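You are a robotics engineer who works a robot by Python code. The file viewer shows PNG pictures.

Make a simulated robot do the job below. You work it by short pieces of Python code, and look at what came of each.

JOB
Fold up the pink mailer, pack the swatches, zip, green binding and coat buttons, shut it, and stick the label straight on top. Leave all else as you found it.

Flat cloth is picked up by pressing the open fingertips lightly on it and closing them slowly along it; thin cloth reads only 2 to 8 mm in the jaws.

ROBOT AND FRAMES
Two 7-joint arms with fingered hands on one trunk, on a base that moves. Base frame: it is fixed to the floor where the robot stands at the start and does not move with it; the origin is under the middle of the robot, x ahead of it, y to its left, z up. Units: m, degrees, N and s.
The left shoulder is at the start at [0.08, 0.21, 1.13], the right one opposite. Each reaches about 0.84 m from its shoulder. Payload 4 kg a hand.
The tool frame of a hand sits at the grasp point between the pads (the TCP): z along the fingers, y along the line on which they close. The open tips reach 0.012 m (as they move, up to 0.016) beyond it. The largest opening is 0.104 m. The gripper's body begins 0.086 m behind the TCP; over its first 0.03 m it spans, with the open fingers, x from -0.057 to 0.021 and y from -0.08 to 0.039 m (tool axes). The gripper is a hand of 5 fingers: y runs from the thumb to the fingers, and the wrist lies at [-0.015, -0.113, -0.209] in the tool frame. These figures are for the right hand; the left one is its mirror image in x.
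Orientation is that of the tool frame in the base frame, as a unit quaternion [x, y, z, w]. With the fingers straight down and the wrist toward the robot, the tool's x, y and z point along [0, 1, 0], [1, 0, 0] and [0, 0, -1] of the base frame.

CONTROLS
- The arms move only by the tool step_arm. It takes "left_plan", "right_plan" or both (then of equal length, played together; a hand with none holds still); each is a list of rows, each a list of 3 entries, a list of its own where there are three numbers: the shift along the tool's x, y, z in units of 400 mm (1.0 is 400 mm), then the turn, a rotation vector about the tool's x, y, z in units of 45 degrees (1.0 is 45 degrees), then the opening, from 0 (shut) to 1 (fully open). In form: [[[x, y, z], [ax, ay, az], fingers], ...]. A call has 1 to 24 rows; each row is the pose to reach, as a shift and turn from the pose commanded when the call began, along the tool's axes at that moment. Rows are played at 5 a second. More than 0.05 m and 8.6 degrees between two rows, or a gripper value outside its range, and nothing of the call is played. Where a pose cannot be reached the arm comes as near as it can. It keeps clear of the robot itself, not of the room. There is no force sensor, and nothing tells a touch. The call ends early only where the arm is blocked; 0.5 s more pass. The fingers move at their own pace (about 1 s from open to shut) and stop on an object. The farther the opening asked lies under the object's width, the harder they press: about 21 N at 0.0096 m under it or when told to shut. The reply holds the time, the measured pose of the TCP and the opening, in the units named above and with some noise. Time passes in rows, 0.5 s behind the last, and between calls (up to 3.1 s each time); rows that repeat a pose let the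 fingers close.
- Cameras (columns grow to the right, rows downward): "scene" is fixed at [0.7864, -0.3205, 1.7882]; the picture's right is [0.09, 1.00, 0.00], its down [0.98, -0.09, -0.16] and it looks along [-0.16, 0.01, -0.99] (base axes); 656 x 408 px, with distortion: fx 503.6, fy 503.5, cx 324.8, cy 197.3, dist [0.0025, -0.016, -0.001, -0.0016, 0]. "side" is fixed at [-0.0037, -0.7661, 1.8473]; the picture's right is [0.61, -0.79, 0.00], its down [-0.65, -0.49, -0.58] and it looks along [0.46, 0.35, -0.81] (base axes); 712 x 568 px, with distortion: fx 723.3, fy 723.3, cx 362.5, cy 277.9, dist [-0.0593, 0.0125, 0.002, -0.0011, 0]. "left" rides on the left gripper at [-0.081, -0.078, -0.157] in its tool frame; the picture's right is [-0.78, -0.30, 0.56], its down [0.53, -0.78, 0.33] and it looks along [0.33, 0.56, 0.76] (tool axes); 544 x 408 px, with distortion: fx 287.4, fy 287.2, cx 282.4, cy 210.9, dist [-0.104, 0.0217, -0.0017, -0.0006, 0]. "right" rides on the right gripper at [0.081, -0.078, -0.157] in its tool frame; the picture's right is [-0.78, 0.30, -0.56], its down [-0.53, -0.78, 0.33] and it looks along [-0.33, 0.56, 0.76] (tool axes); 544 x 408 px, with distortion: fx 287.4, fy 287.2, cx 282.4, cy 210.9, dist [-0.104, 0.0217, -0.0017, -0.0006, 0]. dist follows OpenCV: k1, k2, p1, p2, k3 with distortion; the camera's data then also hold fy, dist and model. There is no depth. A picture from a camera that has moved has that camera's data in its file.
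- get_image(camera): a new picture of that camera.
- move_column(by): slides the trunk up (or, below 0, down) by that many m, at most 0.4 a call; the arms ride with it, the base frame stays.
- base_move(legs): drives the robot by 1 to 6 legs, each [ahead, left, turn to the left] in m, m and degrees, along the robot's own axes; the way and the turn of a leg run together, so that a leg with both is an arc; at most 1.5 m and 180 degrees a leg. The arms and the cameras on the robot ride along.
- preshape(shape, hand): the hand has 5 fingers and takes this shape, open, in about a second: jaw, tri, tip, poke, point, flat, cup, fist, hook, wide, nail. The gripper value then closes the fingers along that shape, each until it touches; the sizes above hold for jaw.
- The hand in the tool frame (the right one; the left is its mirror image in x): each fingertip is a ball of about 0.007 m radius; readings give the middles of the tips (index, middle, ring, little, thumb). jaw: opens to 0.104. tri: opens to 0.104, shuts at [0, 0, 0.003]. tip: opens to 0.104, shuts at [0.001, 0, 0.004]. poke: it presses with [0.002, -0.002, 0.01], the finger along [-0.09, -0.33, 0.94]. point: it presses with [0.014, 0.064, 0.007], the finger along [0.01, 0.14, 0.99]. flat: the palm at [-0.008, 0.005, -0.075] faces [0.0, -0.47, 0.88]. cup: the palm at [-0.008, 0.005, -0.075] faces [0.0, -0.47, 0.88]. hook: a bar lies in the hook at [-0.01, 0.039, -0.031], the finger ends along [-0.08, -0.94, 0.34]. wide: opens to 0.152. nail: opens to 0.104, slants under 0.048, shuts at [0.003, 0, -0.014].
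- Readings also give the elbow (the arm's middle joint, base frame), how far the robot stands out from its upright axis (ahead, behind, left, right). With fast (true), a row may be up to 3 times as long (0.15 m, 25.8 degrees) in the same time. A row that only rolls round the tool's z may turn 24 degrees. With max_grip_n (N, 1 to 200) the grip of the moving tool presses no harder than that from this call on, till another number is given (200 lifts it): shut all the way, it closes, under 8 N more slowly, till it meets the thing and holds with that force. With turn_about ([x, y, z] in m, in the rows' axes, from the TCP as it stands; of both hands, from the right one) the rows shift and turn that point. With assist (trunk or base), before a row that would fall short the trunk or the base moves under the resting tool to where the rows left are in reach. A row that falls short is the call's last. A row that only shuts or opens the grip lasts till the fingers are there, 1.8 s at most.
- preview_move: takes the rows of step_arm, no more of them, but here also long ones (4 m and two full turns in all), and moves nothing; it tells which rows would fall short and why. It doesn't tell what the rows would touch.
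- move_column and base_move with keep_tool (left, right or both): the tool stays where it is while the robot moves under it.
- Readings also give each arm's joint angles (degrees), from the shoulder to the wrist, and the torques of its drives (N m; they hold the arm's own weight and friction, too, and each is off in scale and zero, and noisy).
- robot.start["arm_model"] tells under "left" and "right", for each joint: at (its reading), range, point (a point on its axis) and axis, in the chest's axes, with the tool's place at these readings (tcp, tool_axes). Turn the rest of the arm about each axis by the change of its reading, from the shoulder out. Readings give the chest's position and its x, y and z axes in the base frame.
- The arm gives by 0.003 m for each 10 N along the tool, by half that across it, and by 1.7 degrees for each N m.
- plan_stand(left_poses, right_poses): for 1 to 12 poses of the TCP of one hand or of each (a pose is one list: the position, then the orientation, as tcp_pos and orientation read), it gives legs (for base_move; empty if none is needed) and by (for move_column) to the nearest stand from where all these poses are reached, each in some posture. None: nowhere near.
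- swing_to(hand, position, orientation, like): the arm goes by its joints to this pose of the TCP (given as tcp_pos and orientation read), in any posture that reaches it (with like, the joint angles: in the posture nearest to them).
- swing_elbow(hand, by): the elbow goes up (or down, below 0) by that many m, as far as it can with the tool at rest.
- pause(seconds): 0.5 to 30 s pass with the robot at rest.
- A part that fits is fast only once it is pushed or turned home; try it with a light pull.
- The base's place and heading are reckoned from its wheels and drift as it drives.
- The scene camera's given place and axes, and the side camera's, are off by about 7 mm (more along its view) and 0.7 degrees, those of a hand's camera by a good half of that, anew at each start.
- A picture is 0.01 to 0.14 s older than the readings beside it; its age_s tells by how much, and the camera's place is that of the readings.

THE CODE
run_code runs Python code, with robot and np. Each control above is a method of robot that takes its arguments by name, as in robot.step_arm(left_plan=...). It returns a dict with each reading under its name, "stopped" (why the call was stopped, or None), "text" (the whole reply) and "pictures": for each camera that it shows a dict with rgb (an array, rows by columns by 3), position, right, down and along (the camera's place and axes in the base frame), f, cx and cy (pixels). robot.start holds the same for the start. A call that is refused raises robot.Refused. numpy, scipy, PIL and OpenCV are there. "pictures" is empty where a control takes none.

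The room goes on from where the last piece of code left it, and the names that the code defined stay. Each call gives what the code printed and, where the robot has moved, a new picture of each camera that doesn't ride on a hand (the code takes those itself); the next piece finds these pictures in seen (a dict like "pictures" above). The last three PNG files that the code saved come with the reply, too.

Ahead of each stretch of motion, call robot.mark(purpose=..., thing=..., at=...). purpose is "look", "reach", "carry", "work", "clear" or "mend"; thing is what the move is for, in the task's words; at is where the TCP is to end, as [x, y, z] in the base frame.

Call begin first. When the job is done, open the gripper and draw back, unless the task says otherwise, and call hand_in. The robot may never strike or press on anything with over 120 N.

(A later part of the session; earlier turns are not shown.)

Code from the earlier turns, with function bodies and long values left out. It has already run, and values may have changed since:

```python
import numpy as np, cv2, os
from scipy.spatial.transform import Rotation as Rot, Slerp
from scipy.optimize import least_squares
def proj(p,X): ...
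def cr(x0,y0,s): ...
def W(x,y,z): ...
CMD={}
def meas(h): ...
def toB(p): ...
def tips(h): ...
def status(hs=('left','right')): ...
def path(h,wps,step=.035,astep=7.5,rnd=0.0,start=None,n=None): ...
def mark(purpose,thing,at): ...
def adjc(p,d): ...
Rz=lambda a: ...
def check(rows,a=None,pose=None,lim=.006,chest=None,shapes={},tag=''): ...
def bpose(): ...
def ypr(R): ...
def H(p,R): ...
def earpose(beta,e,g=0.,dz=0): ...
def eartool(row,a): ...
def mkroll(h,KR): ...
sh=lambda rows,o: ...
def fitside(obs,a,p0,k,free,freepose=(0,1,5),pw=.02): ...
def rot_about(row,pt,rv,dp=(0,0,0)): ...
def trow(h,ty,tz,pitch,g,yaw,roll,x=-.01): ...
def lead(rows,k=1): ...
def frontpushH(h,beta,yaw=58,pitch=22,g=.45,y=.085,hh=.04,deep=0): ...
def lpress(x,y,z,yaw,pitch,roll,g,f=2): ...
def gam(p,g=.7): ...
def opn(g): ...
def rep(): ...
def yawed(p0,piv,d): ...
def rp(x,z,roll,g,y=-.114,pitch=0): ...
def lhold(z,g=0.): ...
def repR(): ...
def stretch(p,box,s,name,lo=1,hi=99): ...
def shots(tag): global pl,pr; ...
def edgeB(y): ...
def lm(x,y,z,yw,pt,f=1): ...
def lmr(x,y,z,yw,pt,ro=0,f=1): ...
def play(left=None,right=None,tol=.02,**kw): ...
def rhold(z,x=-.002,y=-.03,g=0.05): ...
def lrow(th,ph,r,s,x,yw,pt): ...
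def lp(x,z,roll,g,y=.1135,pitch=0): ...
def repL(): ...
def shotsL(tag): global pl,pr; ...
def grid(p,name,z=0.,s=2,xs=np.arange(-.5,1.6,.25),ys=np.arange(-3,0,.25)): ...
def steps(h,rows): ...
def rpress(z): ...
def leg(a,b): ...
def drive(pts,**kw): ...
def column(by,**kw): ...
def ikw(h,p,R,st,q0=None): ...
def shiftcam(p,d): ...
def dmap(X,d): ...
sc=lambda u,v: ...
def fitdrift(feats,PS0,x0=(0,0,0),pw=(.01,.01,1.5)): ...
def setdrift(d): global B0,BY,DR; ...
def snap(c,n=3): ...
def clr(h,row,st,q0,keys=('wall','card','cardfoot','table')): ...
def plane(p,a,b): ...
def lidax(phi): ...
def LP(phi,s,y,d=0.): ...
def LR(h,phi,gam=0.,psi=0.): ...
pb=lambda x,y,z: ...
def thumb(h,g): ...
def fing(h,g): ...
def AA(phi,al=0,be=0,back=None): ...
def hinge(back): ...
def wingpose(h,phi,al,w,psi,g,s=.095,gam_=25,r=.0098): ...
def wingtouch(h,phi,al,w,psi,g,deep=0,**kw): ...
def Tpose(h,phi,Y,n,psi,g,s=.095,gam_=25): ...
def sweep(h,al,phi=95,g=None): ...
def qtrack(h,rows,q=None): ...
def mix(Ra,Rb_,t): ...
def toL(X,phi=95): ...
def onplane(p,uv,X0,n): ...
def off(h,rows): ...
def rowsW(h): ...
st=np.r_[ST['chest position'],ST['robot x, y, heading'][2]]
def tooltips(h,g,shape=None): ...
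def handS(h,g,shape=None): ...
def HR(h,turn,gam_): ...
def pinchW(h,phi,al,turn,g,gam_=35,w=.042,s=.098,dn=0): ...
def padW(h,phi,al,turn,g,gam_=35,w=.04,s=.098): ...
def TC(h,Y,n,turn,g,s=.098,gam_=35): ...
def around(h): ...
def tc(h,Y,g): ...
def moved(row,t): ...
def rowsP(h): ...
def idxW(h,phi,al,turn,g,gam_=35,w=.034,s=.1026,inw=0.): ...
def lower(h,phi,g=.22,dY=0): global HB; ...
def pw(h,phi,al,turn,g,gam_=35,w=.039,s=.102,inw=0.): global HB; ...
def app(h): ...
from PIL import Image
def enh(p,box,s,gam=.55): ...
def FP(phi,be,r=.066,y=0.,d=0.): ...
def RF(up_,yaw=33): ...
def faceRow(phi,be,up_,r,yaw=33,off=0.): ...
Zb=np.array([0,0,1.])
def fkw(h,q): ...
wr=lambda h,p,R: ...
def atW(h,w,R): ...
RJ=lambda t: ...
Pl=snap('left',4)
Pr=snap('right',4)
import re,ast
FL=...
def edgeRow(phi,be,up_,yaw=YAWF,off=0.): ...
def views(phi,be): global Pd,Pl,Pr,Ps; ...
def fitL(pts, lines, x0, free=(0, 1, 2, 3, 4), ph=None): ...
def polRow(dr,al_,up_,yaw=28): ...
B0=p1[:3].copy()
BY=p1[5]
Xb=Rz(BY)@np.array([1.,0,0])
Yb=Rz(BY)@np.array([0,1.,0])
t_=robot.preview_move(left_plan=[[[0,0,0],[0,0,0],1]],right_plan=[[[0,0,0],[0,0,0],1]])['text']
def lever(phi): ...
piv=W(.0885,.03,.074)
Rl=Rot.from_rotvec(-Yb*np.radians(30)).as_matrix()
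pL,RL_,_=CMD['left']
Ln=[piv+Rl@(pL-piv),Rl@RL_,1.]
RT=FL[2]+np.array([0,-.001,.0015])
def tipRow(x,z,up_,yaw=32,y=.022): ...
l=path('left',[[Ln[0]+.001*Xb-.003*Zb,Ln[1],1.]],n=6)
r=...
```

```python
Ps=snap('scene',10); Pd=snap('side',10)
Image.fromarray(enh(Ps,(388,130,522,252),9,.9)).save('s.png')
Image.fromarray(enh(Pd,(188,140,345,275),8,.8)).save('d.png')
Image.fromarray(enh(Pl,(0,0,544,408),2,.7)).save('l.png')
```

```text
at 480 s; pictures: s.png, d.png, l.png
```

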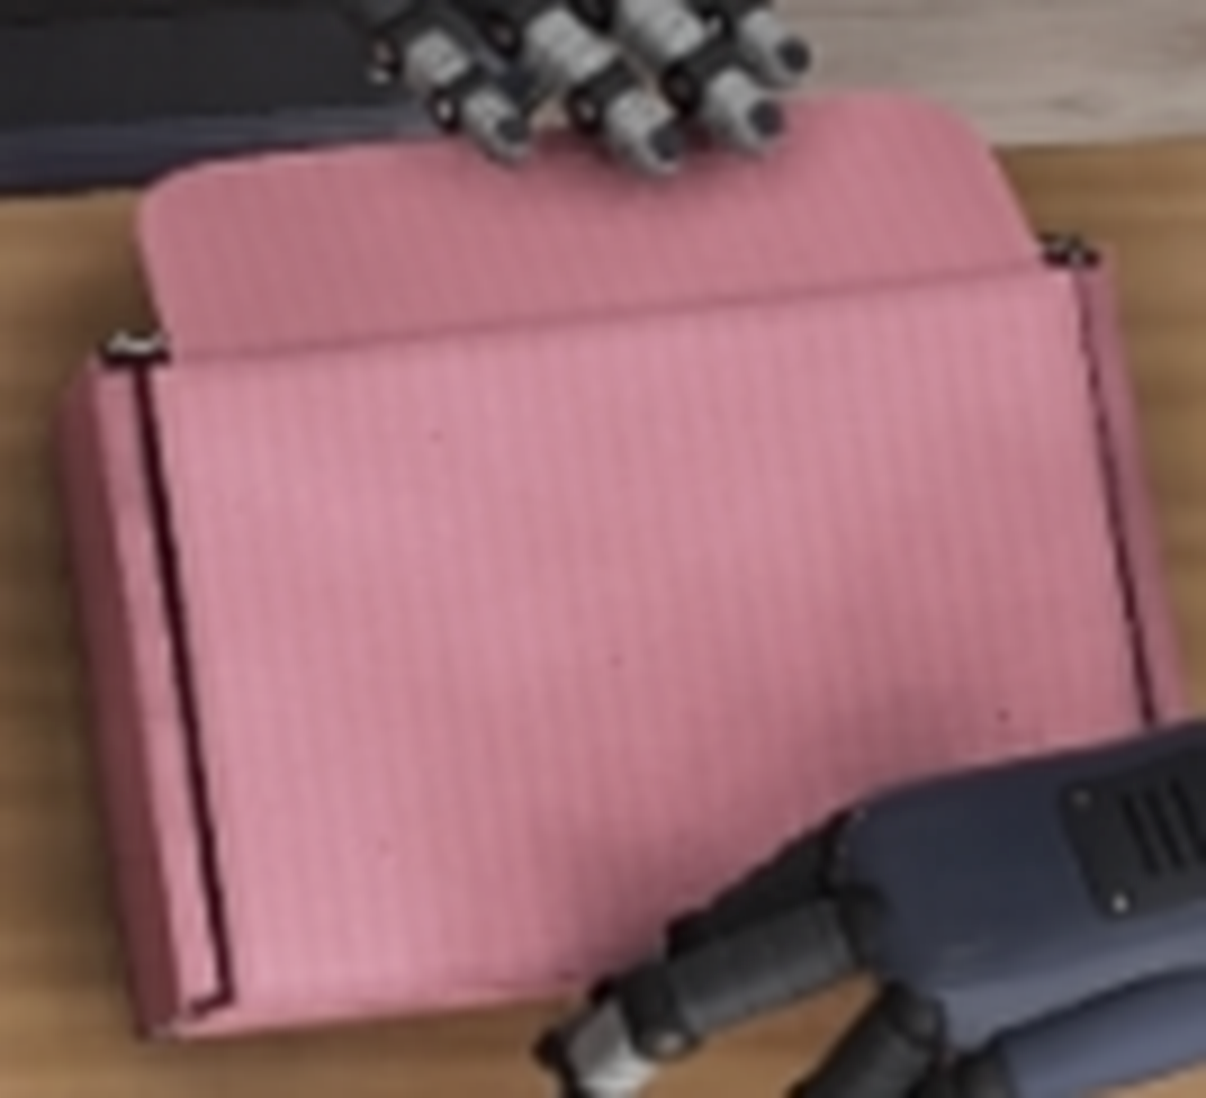

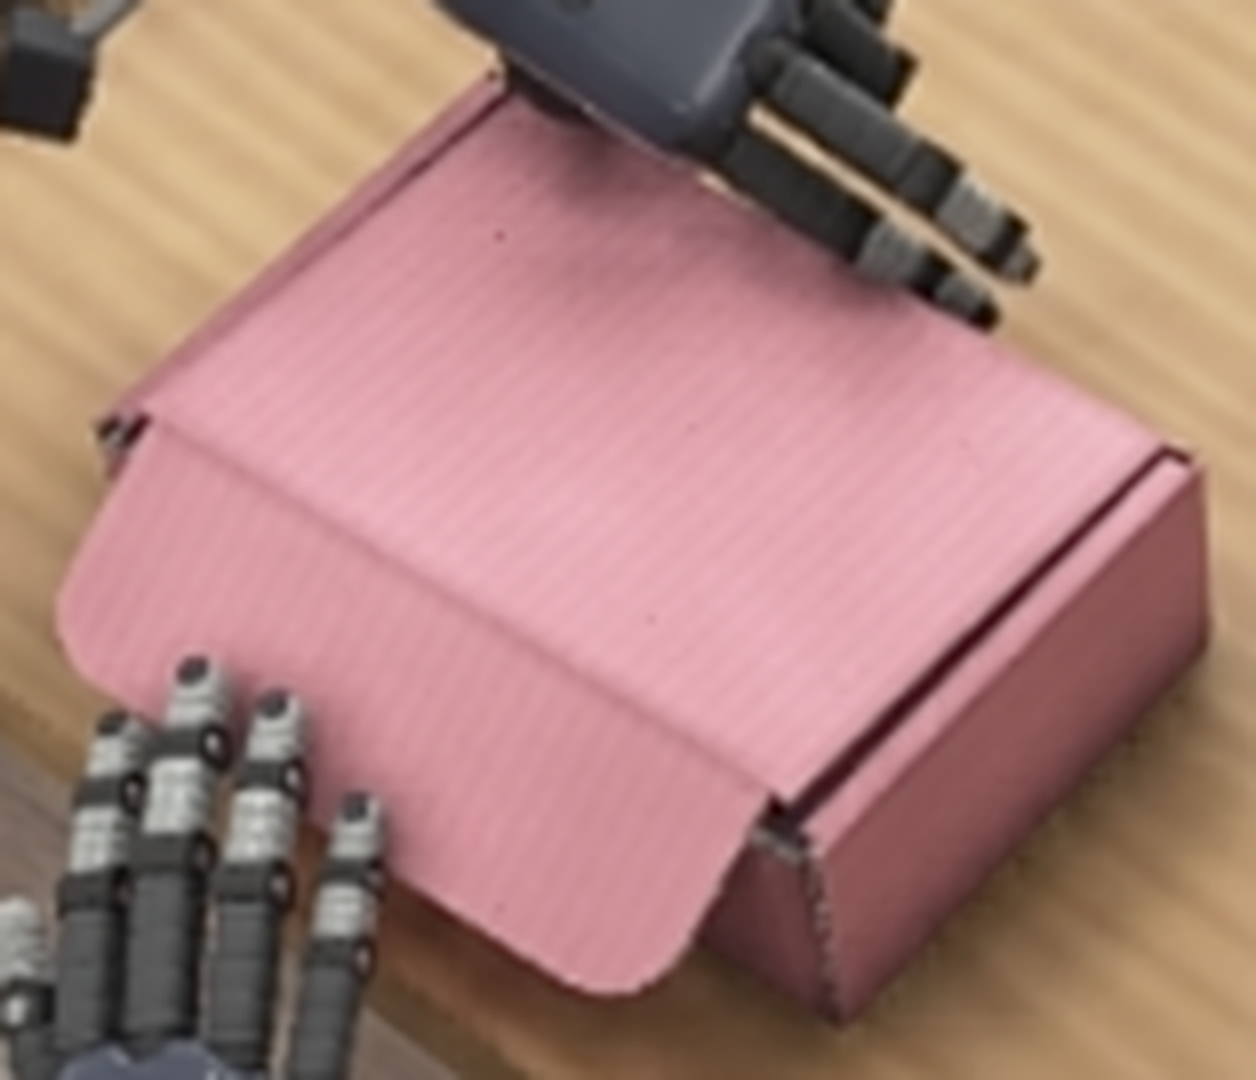

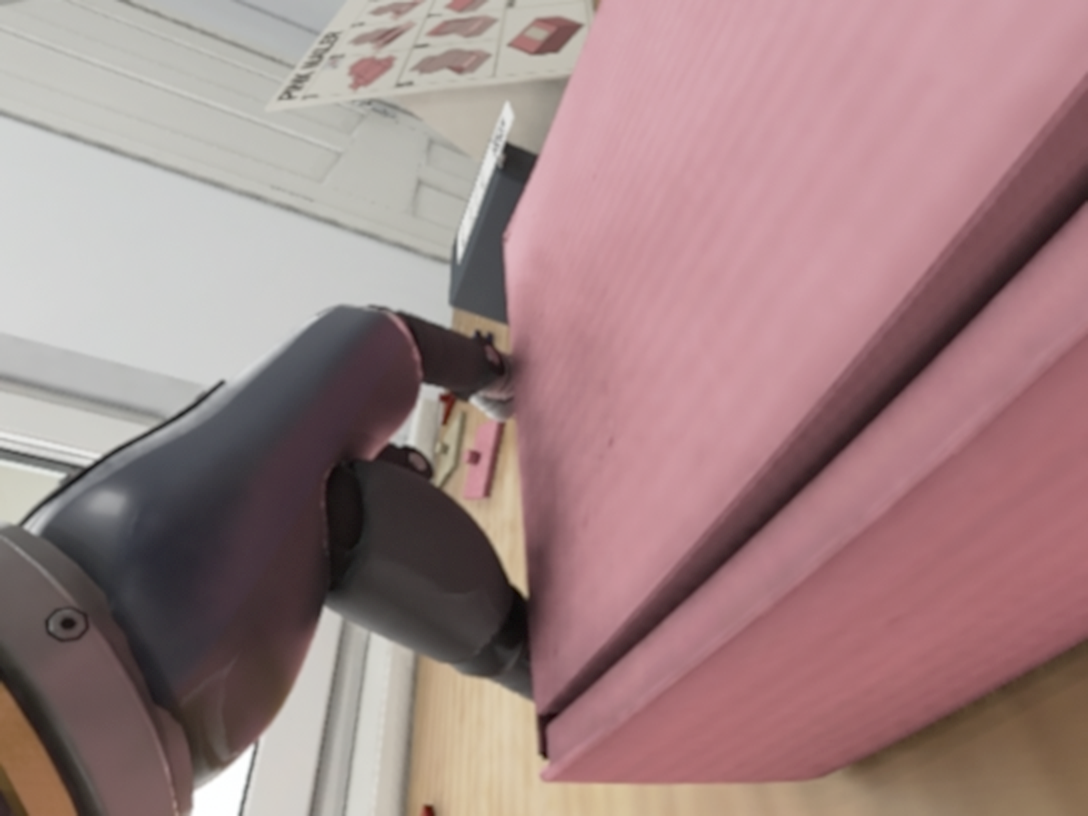

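```python
def model(v):
    # v: phi,beta,dx,dy,dyaw,L,Lf,front,back,pitch
    R=Rz(BY+v[4])@Rot.from_euler('y',-v[9],degrees=True).as_matrix(); o=B0+Xb*v[2]/1000+Yb*v[3]/1000
    f0=np.array([-.076,0,0]); Wm=lambda X:o+Rz(BY+v[4])@f0+R@(np.array(X,float)-f0)
    H=hinge(v[8]); u=lambda a:np.array([-np.cos(np.radians(a)),0,np.sin(np.radians(a))]); n=lambda a:np.array([np.sin(np.radians(a)),0,np.cos(np.radians(a))])
    C=H+v[5]/1000*u(v[0]); Y=np.array([0,1.,0])
    return {'H':lambda y:Wm(H+y*Y+.0014*n(v[0])),'C':lambda y:Wm(C+y*Y+.0014*n(v[0]-v[1]/2)),'E':lambda y:Wm(C+v[6]/1000*u(v[0]-v[1])+y*Y+.0014*n(v[0]-v[1])),
            'F':lambda y:Wm(f0+.069*u(v[7])+y*Y),'bf':lambda y:Wm([-.076,y,0]),'bb':lambda y:Wm([.076,y,0])}
def fitM(pts,lines,x0,free):
    x0=np.array(x0,float)
    def un(x): v=x0.copy(); v[free]=x; return v
    def f(x):
        M=model(un(x)); o=[]
        for p,uv,k,y in pts: o+=list(proj(p,M[k](y))[0]-uv)
        for p,uv,k in lines:
            c=proj(p,np.array([M[k](y) for y in np.linspace(-.11,.11,23)])); i=min(np.argmin(np.linalg.norm(c-uv,axis=1)),21); d=c[i+1]-c[i]; d/=np.linalg.norm(d); e=np.array(uv)-c[i]; o.append(d[0]*e[1]-d[1]*e[0])
        return np.r_[o,.03*(x-x0[free])]
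    s=least_squares(f,x0[free],loss='soft_l1'); v=un(s.x); print(dict(zip('phi beta dx dy dyaw L Lf front back pitch'.split(),v.round(1).tolist())),'res',s.fun[:-len(free)].round(1)); return v
S=cr(388,130,9); D=cr(188,140,8)
pts=[(Ps,S(150,368),'C',-.104),(Ps,S(1078,262),'C',.104),(Ps,S(232,998),'H',-.104),(Ps,S(110,345),'F',-.1133),(Ps,S(1090,243),'F',.1133),(Ps,S(140,1036),'bb',-.119),
(Pd,D(792,800),'C',-.104),(Pd,D(133,407),'C',.104),(Pd,D(1160,447),'H',-.104),(Pd,D(845,1022),'bf',-.117),(Pd,D(1211,650),'bb',-.117),(Pd,D(806,850),'F',-.1133),(Pd,D(100,432),'F',.1133)]
lines=[(Ps,S(200,356),'C'),(Ps,S(600,312),'C'),(Ps,S(1030,266),'C'),(Ps,S(260,158),'E'),(Ps,S(400,143),'E'),(Ps,S(870,93),'E'),(Pd,D(300,502),'C'),(Pd,D(600,682),'C'),(Pd,D(400,884),'E'),(Pd,D(540,968),'E'),(Pd,D(120,700),'E')]
v=fitM(pts,lines,[3.5,40,5,0,0,145,65,88,88,0],[0,1,2,3,4,5,6,7,8])
v2=fitM(pts,lines,[3.5,40,5,0,0,145,65,88,88,0],[0,1,2,3,4,5,7,8,9])
M=model(v)
for k in 'HCEF': print(k,toB(M[k](.023)).round(4))
print(toB(tips('right')[2]).round(4))
```

```text
{'phi': 3.2, 'beta': 38.4, 'dx': 8.2, 'dy': 0.3, 'dyaw': -0.5, 'L': 143.6, 'Lf': 65.2, 'front': 88.7, 'back': 93.3, 'pitch': 0.0} res [ 1.1 -0.5 -1.   0.   1.1  0.2 -0.2  1.  -0.3  0.3 -1.2  1.2 -1.2 -0.9  0.5  0.  -0.5  0.1 -0.7  1.3  0.3 -0.1 -0.5  0.8  0.2  0.4 -0.3 -0.3 -0.1 -0.1 -0.1
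  0.1  0.3  0.2 -0.4 -0.1  0.6]
{'phi': 3.2, 'beta': 38.2, 'dx': 8.2, 'dy': 0.3, 'dyaw': -0.5, 'L': 143.6, 'Lf': 65.0, 'front': 88.8, 'back': 93.2, 'pitch': 0.1} res [ 1.1 -0.5 -1.   0.   1.1  0.2 -0.2  1.  -0.3  0.3 -1.2  1.1 -1.2 -0.8  0.5  0.1 -0.5  0.1 -0.7  1.3  0.3 -0.1 -0.6  0.8  0.2  0.4 -0.3 -0.3 -0.1 -0.1 -0.
  0.1  0.3  0.2 -0.5 -0.1  0.5]
H [0.0804 0.0227 0.0723]
C [-0.0635  0.0239  0.0802]
E [-0.1171  0.0244  0.0424]
F [-0.0692  0.0239  0.069 ]
[-0.1064  0.0231  0.0551]
at 480 s; pictures: none, as the robot has not moved
```

```python
r=[tipRow(-.0945,.0475,33.5),tipRow(-.0885,.0485,34.5,32.5),tipRow(-.0845,.055,35.5,33),tipRow(-.0815,.0625,36.5,34)]
check({'right':r[1]},AA(6,88,60),bpose(),lim=.0); print(qtrack('right',r))
mark('work','front flap of the pink mailer: fold it and lift it over the front wall',r[-1][0])
play(None,r); status()
def views2():
    global Ps,Pd,Pl,Pr
    Ps=snap('scene',8); Pd=snap('side',8); Pl=snap('left',3); Pr=snap('right',4)
    Image.fromarray(enh(Ps,(388,130,522,252),9,.9)).save('s.png')
    Image.fromarray(enh(Pd,(188,140,345,275),8,.8)).save('d.png')
    Image.fromarray(np.hstack([enh(Pl,(0,0,544,408),1,.7),enh(Pr,(0,0,544,408),1,.7)])).resize((1632,612),Image.LANCZOS).save('h.png')
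    print(np.array([toB(t) for t in tips('right')[:4]]).round(4))
views2()
```

```text
r/flap:littleTip-8,middleTip-7,ringTip-7,ring-6
[[26, -21, -27, 54, -38, 60, -4], [26, -19, -28, 52, -38, 61, -5], [26, -19, -28, 53, -38, 61, -5], [25, -19, -27, 55, -39, 60, -4]]
t 481.5 stopped None chest [0.1857, -0.0003, 1.1783]
left tcp [0.7746 0.0084 0.7536] B [0.1133 0.0285 0.0488] err mm [2.7 1.4 0.2] ang [-0.1  0.2  0.6] w 0.1027
   q [-6.4, 30.6, 8.5, 55.7, 53.3, -69.7, -114.0] tau [-1.57, 8.75, -0.88, 5.43, 0.82, -1.41, 0.11] elbow [0.4037, 0.1816, 0.9108]
right tcp [ 0.5515 -0.0139  0.6665] B [-0.1101  0.0093 -0.0383] err mm [-3.4  1.1  1.1] ang [-0.1 -1.1  0.4] w 0.0
   q [24.9, -18.3, -27.5, 53.4, -38.4, 62.1, -5.2] tau [1.45, 0.63, 0.07, 5.46, 0.94, 0.15, 0.32] elbow [0.1536, -0.1723, 0.8998]
[[-0.1088  0.0603  0.0477]
 [-0.0903  0.048   0.0596]
 [-0.0872  0.0251  0.062 ]
 [-0.0938 -0.009   0.0571]]
at 482 s; pictures: scene, side, s.png, d.png, h.png
```

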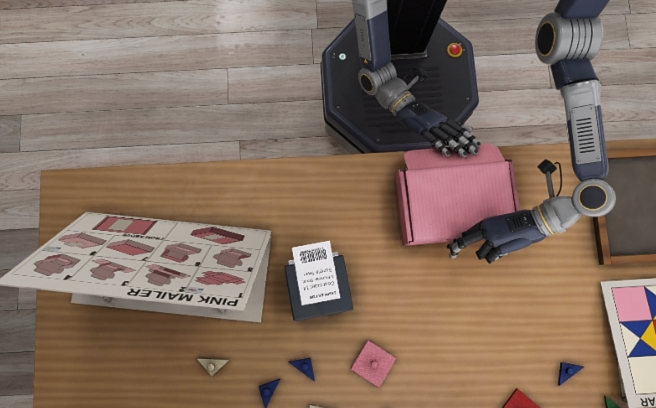

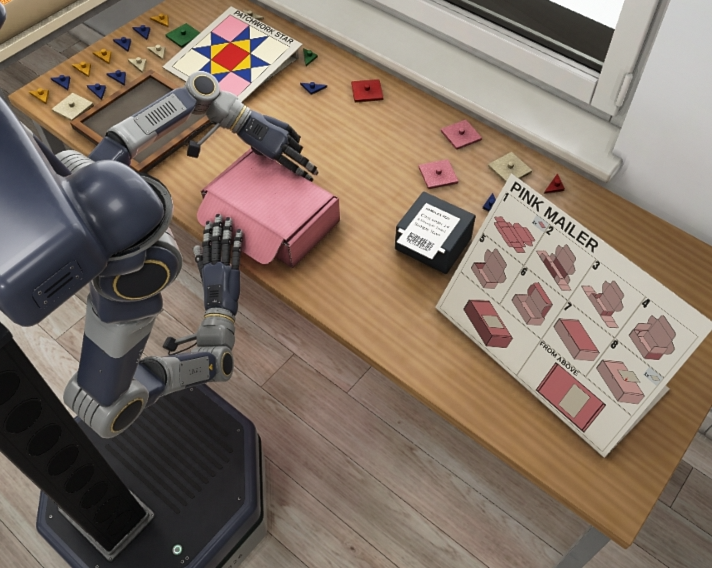

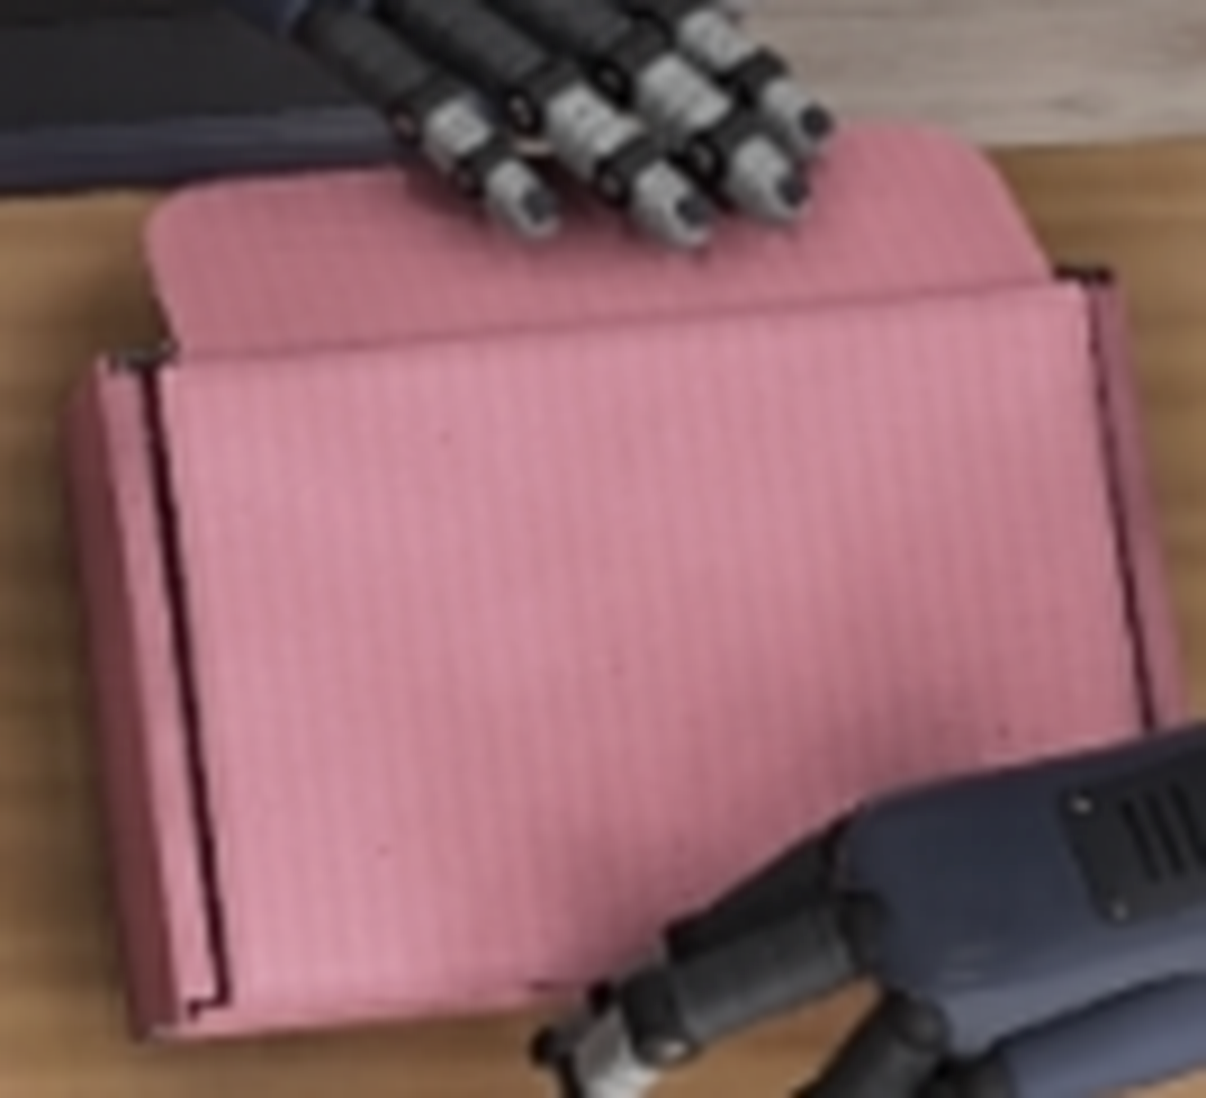

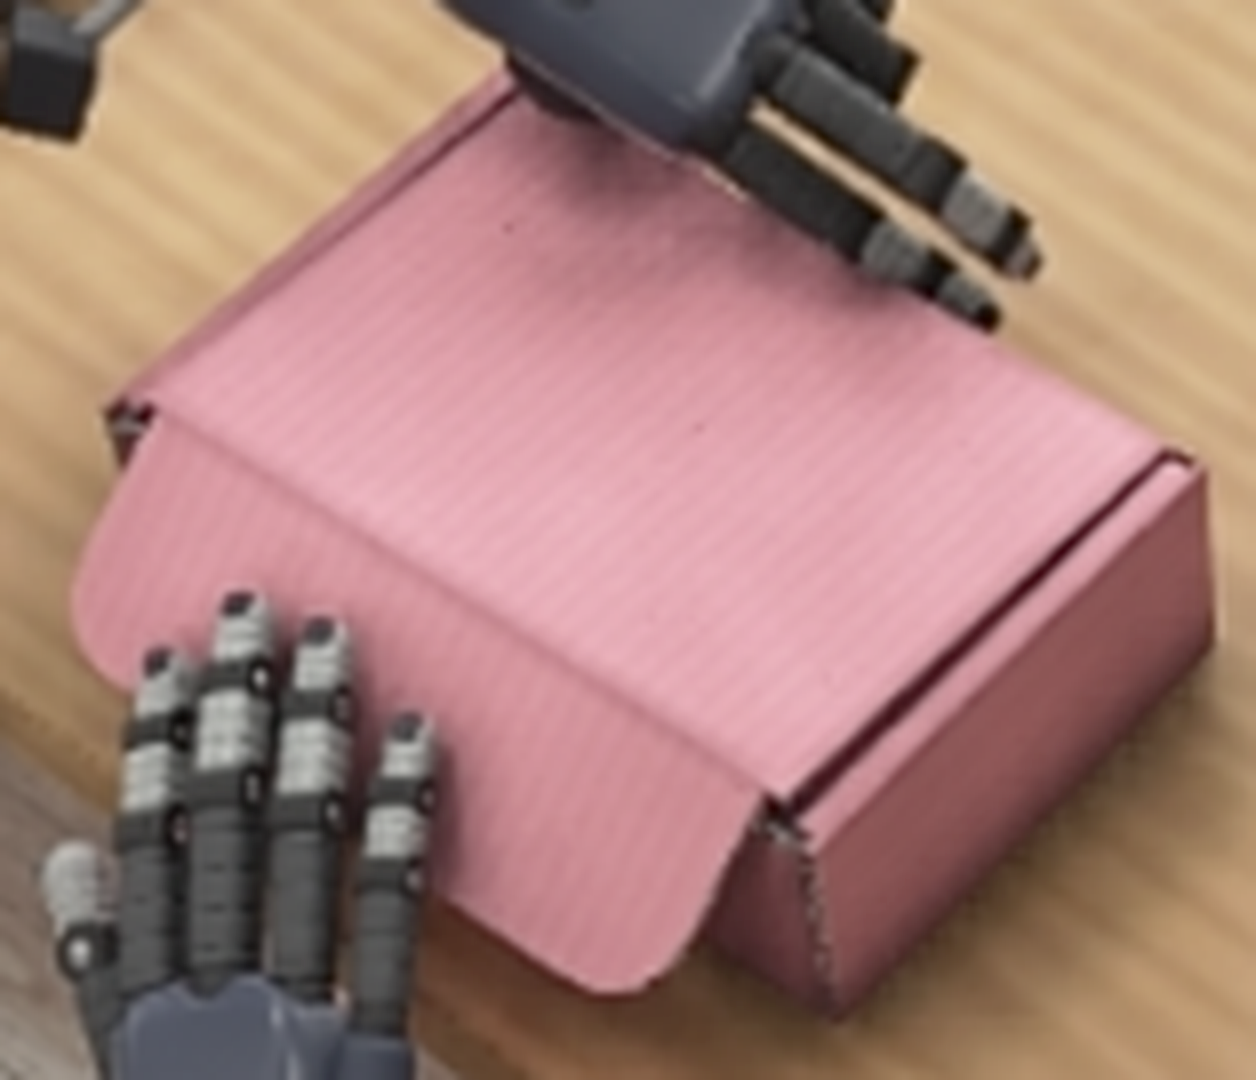

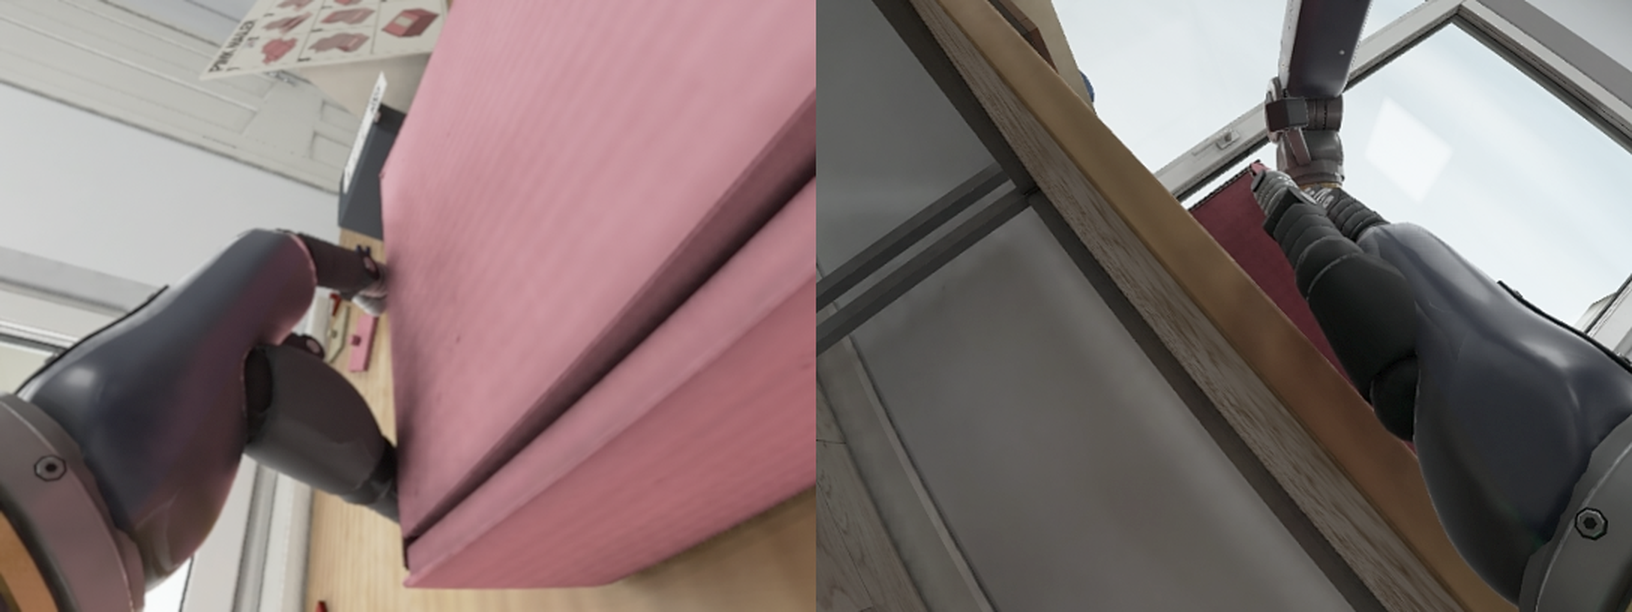

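```python
pts=[(Ps,S(158,368),'C',-.104),(Ps,S(1087,282),'C',.104),(Ps,S(228,1003),'H',-.104),(Ps,S(112,360),'F',-.1133),(Ps,S(1108,270),'F',.1133),(Ps,S(136,1040),'bb',-.119),
(Pd,D(790,802),'C',-.104),(Pd,D(140,396),'C',.104),(Pd,D(1163,448),'H',-.104),(Pd,D(842,1020),'bf',-.117),(Pd,D(1216,645),'bb',-.117),(Pd,D(803,842),'F',-.1133),(Pd,D(110,418),'F',.1133)]
lines=[(Ps,S(200,360),'C'),(Ps,S(600,322),'C'),(Ps,S(1030,284),'C'),(Ps,S(260,180),'E'),(Ps,S(390,169),'E'),(Ps,S(890,126),'E'),(Pd,D(300,494),'C'),(Pd,D(600,680),'C'),(Pd,D(460,905),'E'),(Pd,D(550,968),'E'),(Pd,D(125,688),'E')]
v=fitM(pts,lines,[3.5,46,9,0,-1.5,143.6,65.2,90,93,0],[0,1,2,3,4,7,8,9])
M=model(v)
for k in 'HCEF': print(k,toB(M[k](.023)).round(4))
t=toB(tips('right')[2]); C=toB(M['C'](.023)); ps=np.radians(v[0]-v[1]); d=(t-C)[[0,2]]; print('r',d@[-np.cos(ps),np.sin(ps)],'n',d@[np.sin(ps),np.cos(ps)])
```

```text
{'phi': 2.8, 'beta': 42.6, 'dx': 11.3, 'dy': 0.6, 'dyaw': -1.5, 'L': 143.6, 'Lf': 65.2, 'front': 89.7, 'back': 93.6, 'pitch': 0.3} res [ 0.9 -0.3 -1.1 -0.2  1.2 -0.   0.5  0.2 -1.   0.  -1.1  1.2 -1.4 -1.3  0.6  0.2 -0.4 -0.2 -0.6  0.8  0.4  0.2 -0.2  0.7  0.5 -0.  -0.2 -0.3 -0.1 -0.3 -0.1
  0.2 -0.   0.   0.3 -0.2  0.3]
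H [0.0831 0.0217 0.073 ]
C [-0.0608  0.0255  0.0792]
E [-0.1112  0.0268  0.037 ]
F [-0.0647  0.0256  0.069 ]
r 0.03127381019233039 n 0.003662307178088671
at 482 s; pictures: none, as the robot has not moved
```

```python
r=[tipRow(-.0805,.0575,36.5,34),tipRow(-.0775,.0535,37,34),tipRow(-.0735,.0515,37.5,34.5),tipRow(-.0695,.051,38,35)]
print(qtrack('right',r)); check({'right':r[-1]},None,None,lim=.03)
mark('work','front flap of the pink mailer: fold it further',r[-1][0])
play(None,r); status()
views2()
```

```text
[[25, -18, -28, 53, -38, 61, -5], [26, -16, -30, 50, -36, 62, -6], [26, -14, -31, 49, -35, 62, -7], [26, -13, -32, 48, -34, 63, -7]]
 r/table:palm+8,little+10,index+12,ring+12
t 483.1 stopped None chest [0.1852, -0.0014, 1.1789]
left tcp [0.7732 0.0076 0.752 ] B [0.1119 0.0277 0.0472] err mm [ 1.3  0.6 -1.4] ang [-0.2  0.1  0.5] w 0.1027
   q [-6.4, 30.5, 8.5, 55.6, 53.4, -69.7, -114.1] tau [-1.06, 10.12, -0.68, 5.22, 0.95, -1.26, 0.07] elbow [0.4052, 0.1823, 0.9142]
right tcp [ 0.5647 -0.0151  0.657 ] B [-0.0969  0.008  -0.0478] err mm [-5.1  1.1  3.6] ang [ 0.2 -1.7  0.5] w 0.0959
   q [27.0, -13.1, -32.2, 46.6, -35.0, 65.3, -8.1] tau [2.35, 1.73, 2.01, 3.89, 1.08, -1.12, 0.4] elbow [0.1777, -0.1841, 0.8899]
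[[-0.0982  0.0584  0.0373]
 [-0.083   0.0471  0.053 ]
 [-0.0794  0.0231  0.0568]
 [-0.0838 -0.0078  0.0515]]
at 484 s; pictures: scene, side, s.png, d.png, h.png
```

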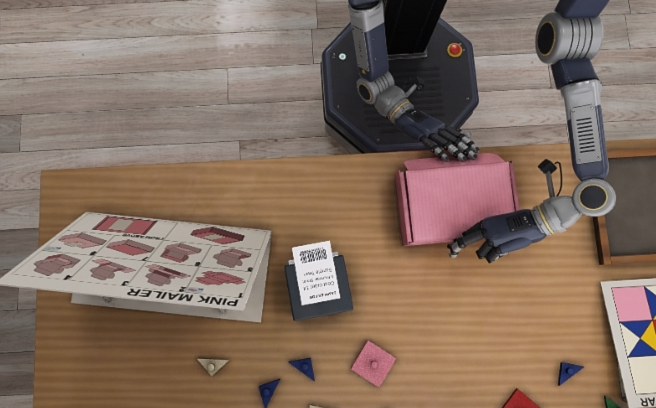

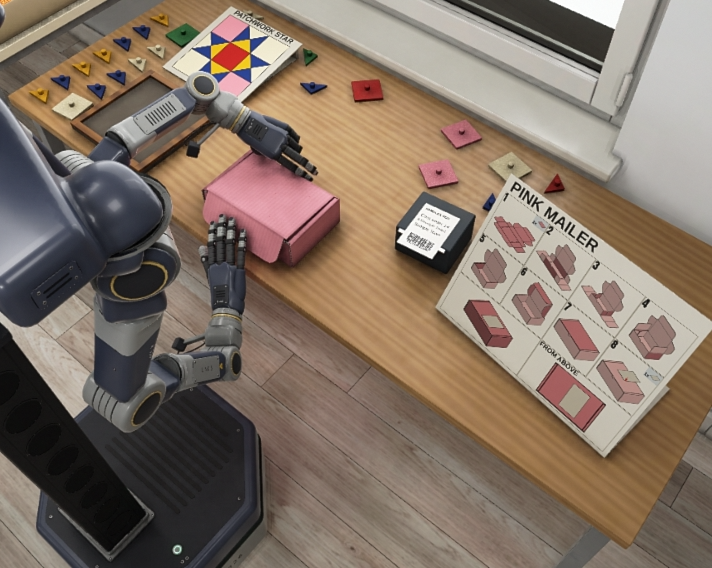

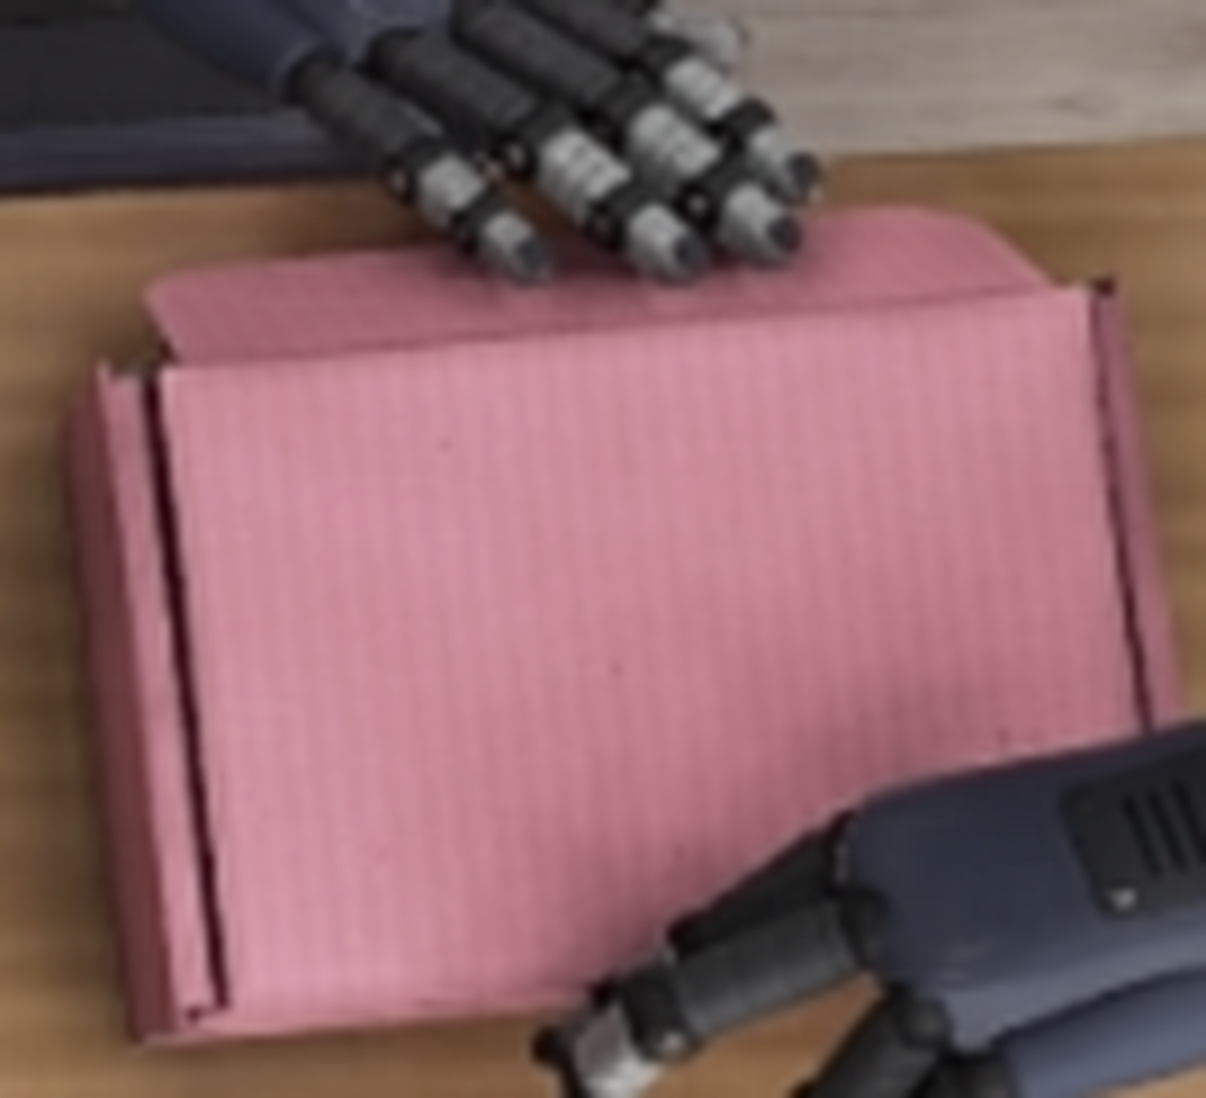

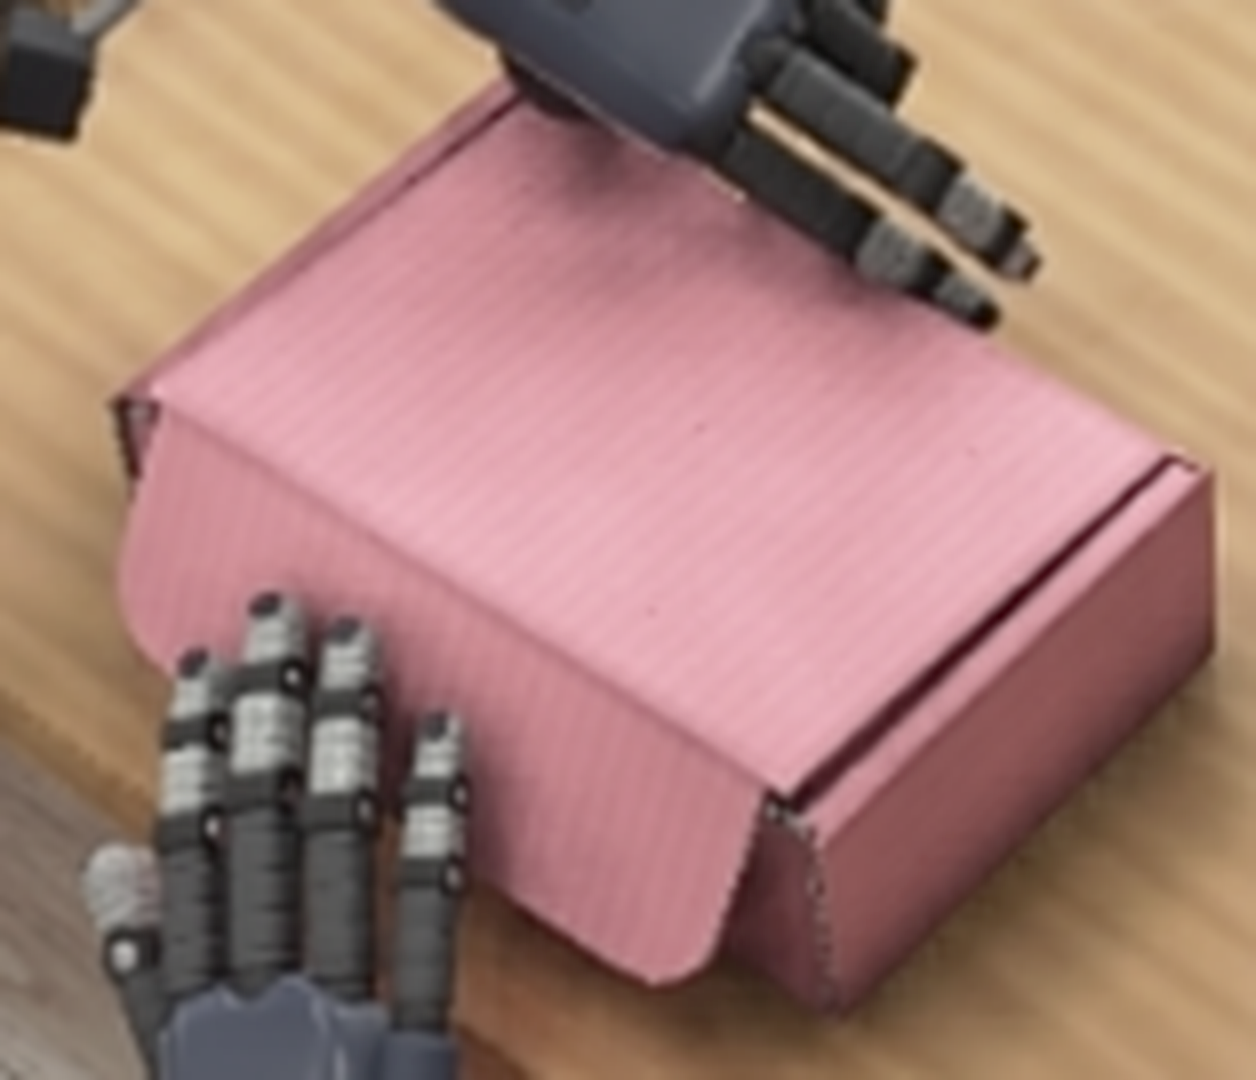

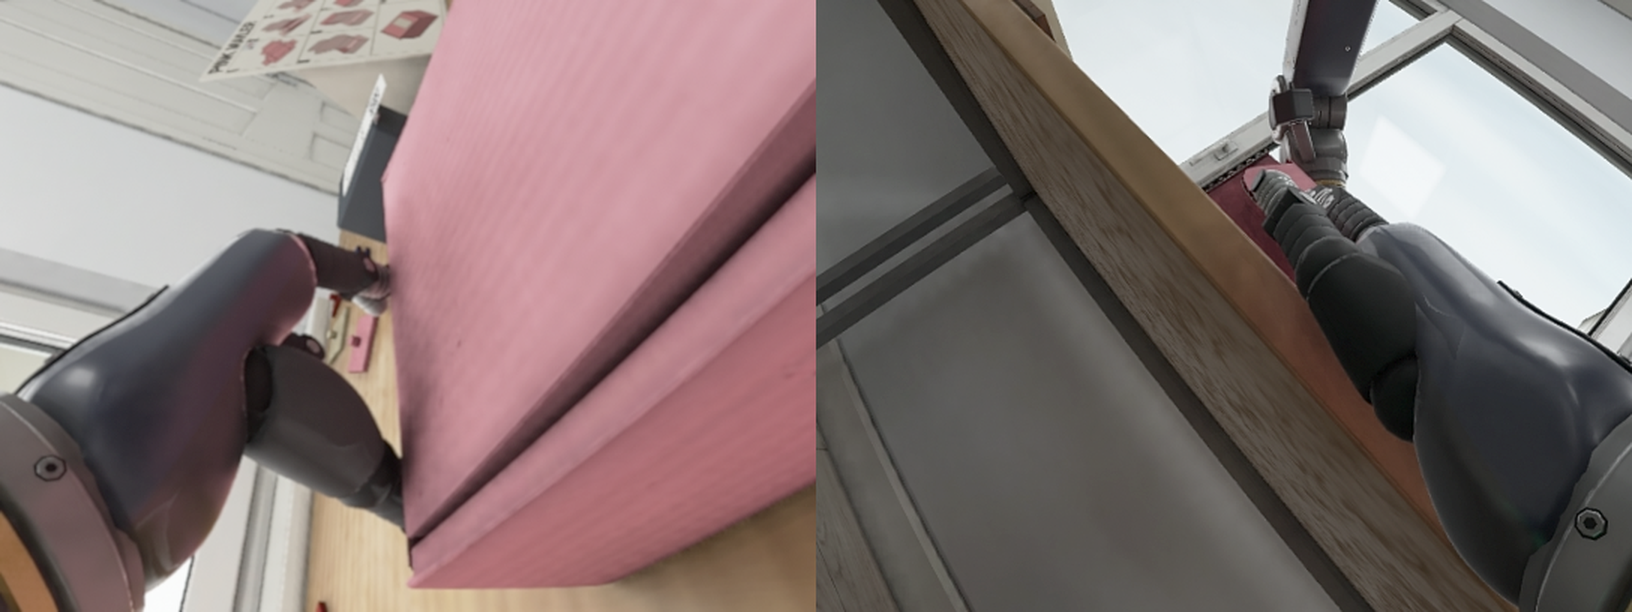

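```python
H2=np.array([.083,.0716])
def tipAt(phi,psi,r=.030,n=.005):
    f,p=np.radians(phi),np.radians(psi); return H2+.1436*np.array([-np.cos(f),np.sin(f)])+r*np.array([-np.cos(p),np.sin(p)])+n*np.array([np.sin(p),np.cos(p)])
print(tipAt(3.3,-56).round(4))
spec=[(3.3,-62,(.009,-.004),36),(3.5,-67,(.009,-.003),34),(6,-68,(.0085,0),34),(9,-68,(.008,.001),35),(12.5,-68,(.008,.001),36)]
r=[tipRow(*(tipAt(f,p)+al_),u,35) for f,p,al_,u in spec]
for x,s in zip(r,spec): print((tipAt(s[0],s[1])+s[2]).round(4),end=' '); check({'right':x},None,None,lim=.03)
```

```text
[-0.0813  0.0578]
[-0.0699  0.0517]  r/table:palm+11,little+14,index+15,ring+15
[-0.0677  0.0517]  r/table:palm+12,little+15,thumbTip+16,index+17
[-0.0672  0.0607]  r/table:palm+19,thumbTip+21,thumb+22,little+22
[-0.0667  0.0691]  r/table:thumb+25,palm+25,thumbTip+25,little+29
[-0.0651  0.0777]  r/table:thumb+27,palm+29
at 484 s; pictures: none, as the robot has not moved
```

```python
o_=np.array([.0015,-.0005])
r=[tipRow(*(tipAt(f,p)+al_+o_),u,35) for f,p,al_,u in spec]
mark('work','front flap of the pink mailer: fold it and lift it over the front wall',r[-1][0])
play(None,r); status()
views2()
```

```text
t 485.1 stopped None chest [0.1865, 0.0004, 1.1789]
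left tcp [0.7733 0.0077 0.7525] B [0.112  0.0278 0.0477] err mm [ 1.4  0.7 -0.9] ang [-0.1  0.2  0.2] w 0.0999
   q [-6.3, 30.6, 8.4, 55.7, 53.4, -70.0, -114.2] tau [-1.25, 9.32, -0.66, 5.16, 0.83, -0.93, 0.11] elbow [0.4055, 0.1837, 0.9106]
right tcp [ 0.5704 -0.0159  0.6802] B [-0.0912  0.0071 -0.0246] err mm [-1.7  0.2 -0.3] ang [-0.2 -0.6  0.1] w 0.0959
   q [25.0, -18.7, -27.0, 59.3, -42.3, 57.3, -0.2] tau [1.23, 0.43, -0.24, 5.34, 0.73, 0.33, 0.29] elbow [0.1518, -0.1698, 0.9011]
[[-0.0883  0.0578  0.0609]
 [-0.0704  0.0467  0.0731]
 [-0.0655  0.0221  0.0745]
 [-0.0736 -0.0089  0.0735]]
at 485 s; pictures: scene, side, s.png, d.png, h.png
```

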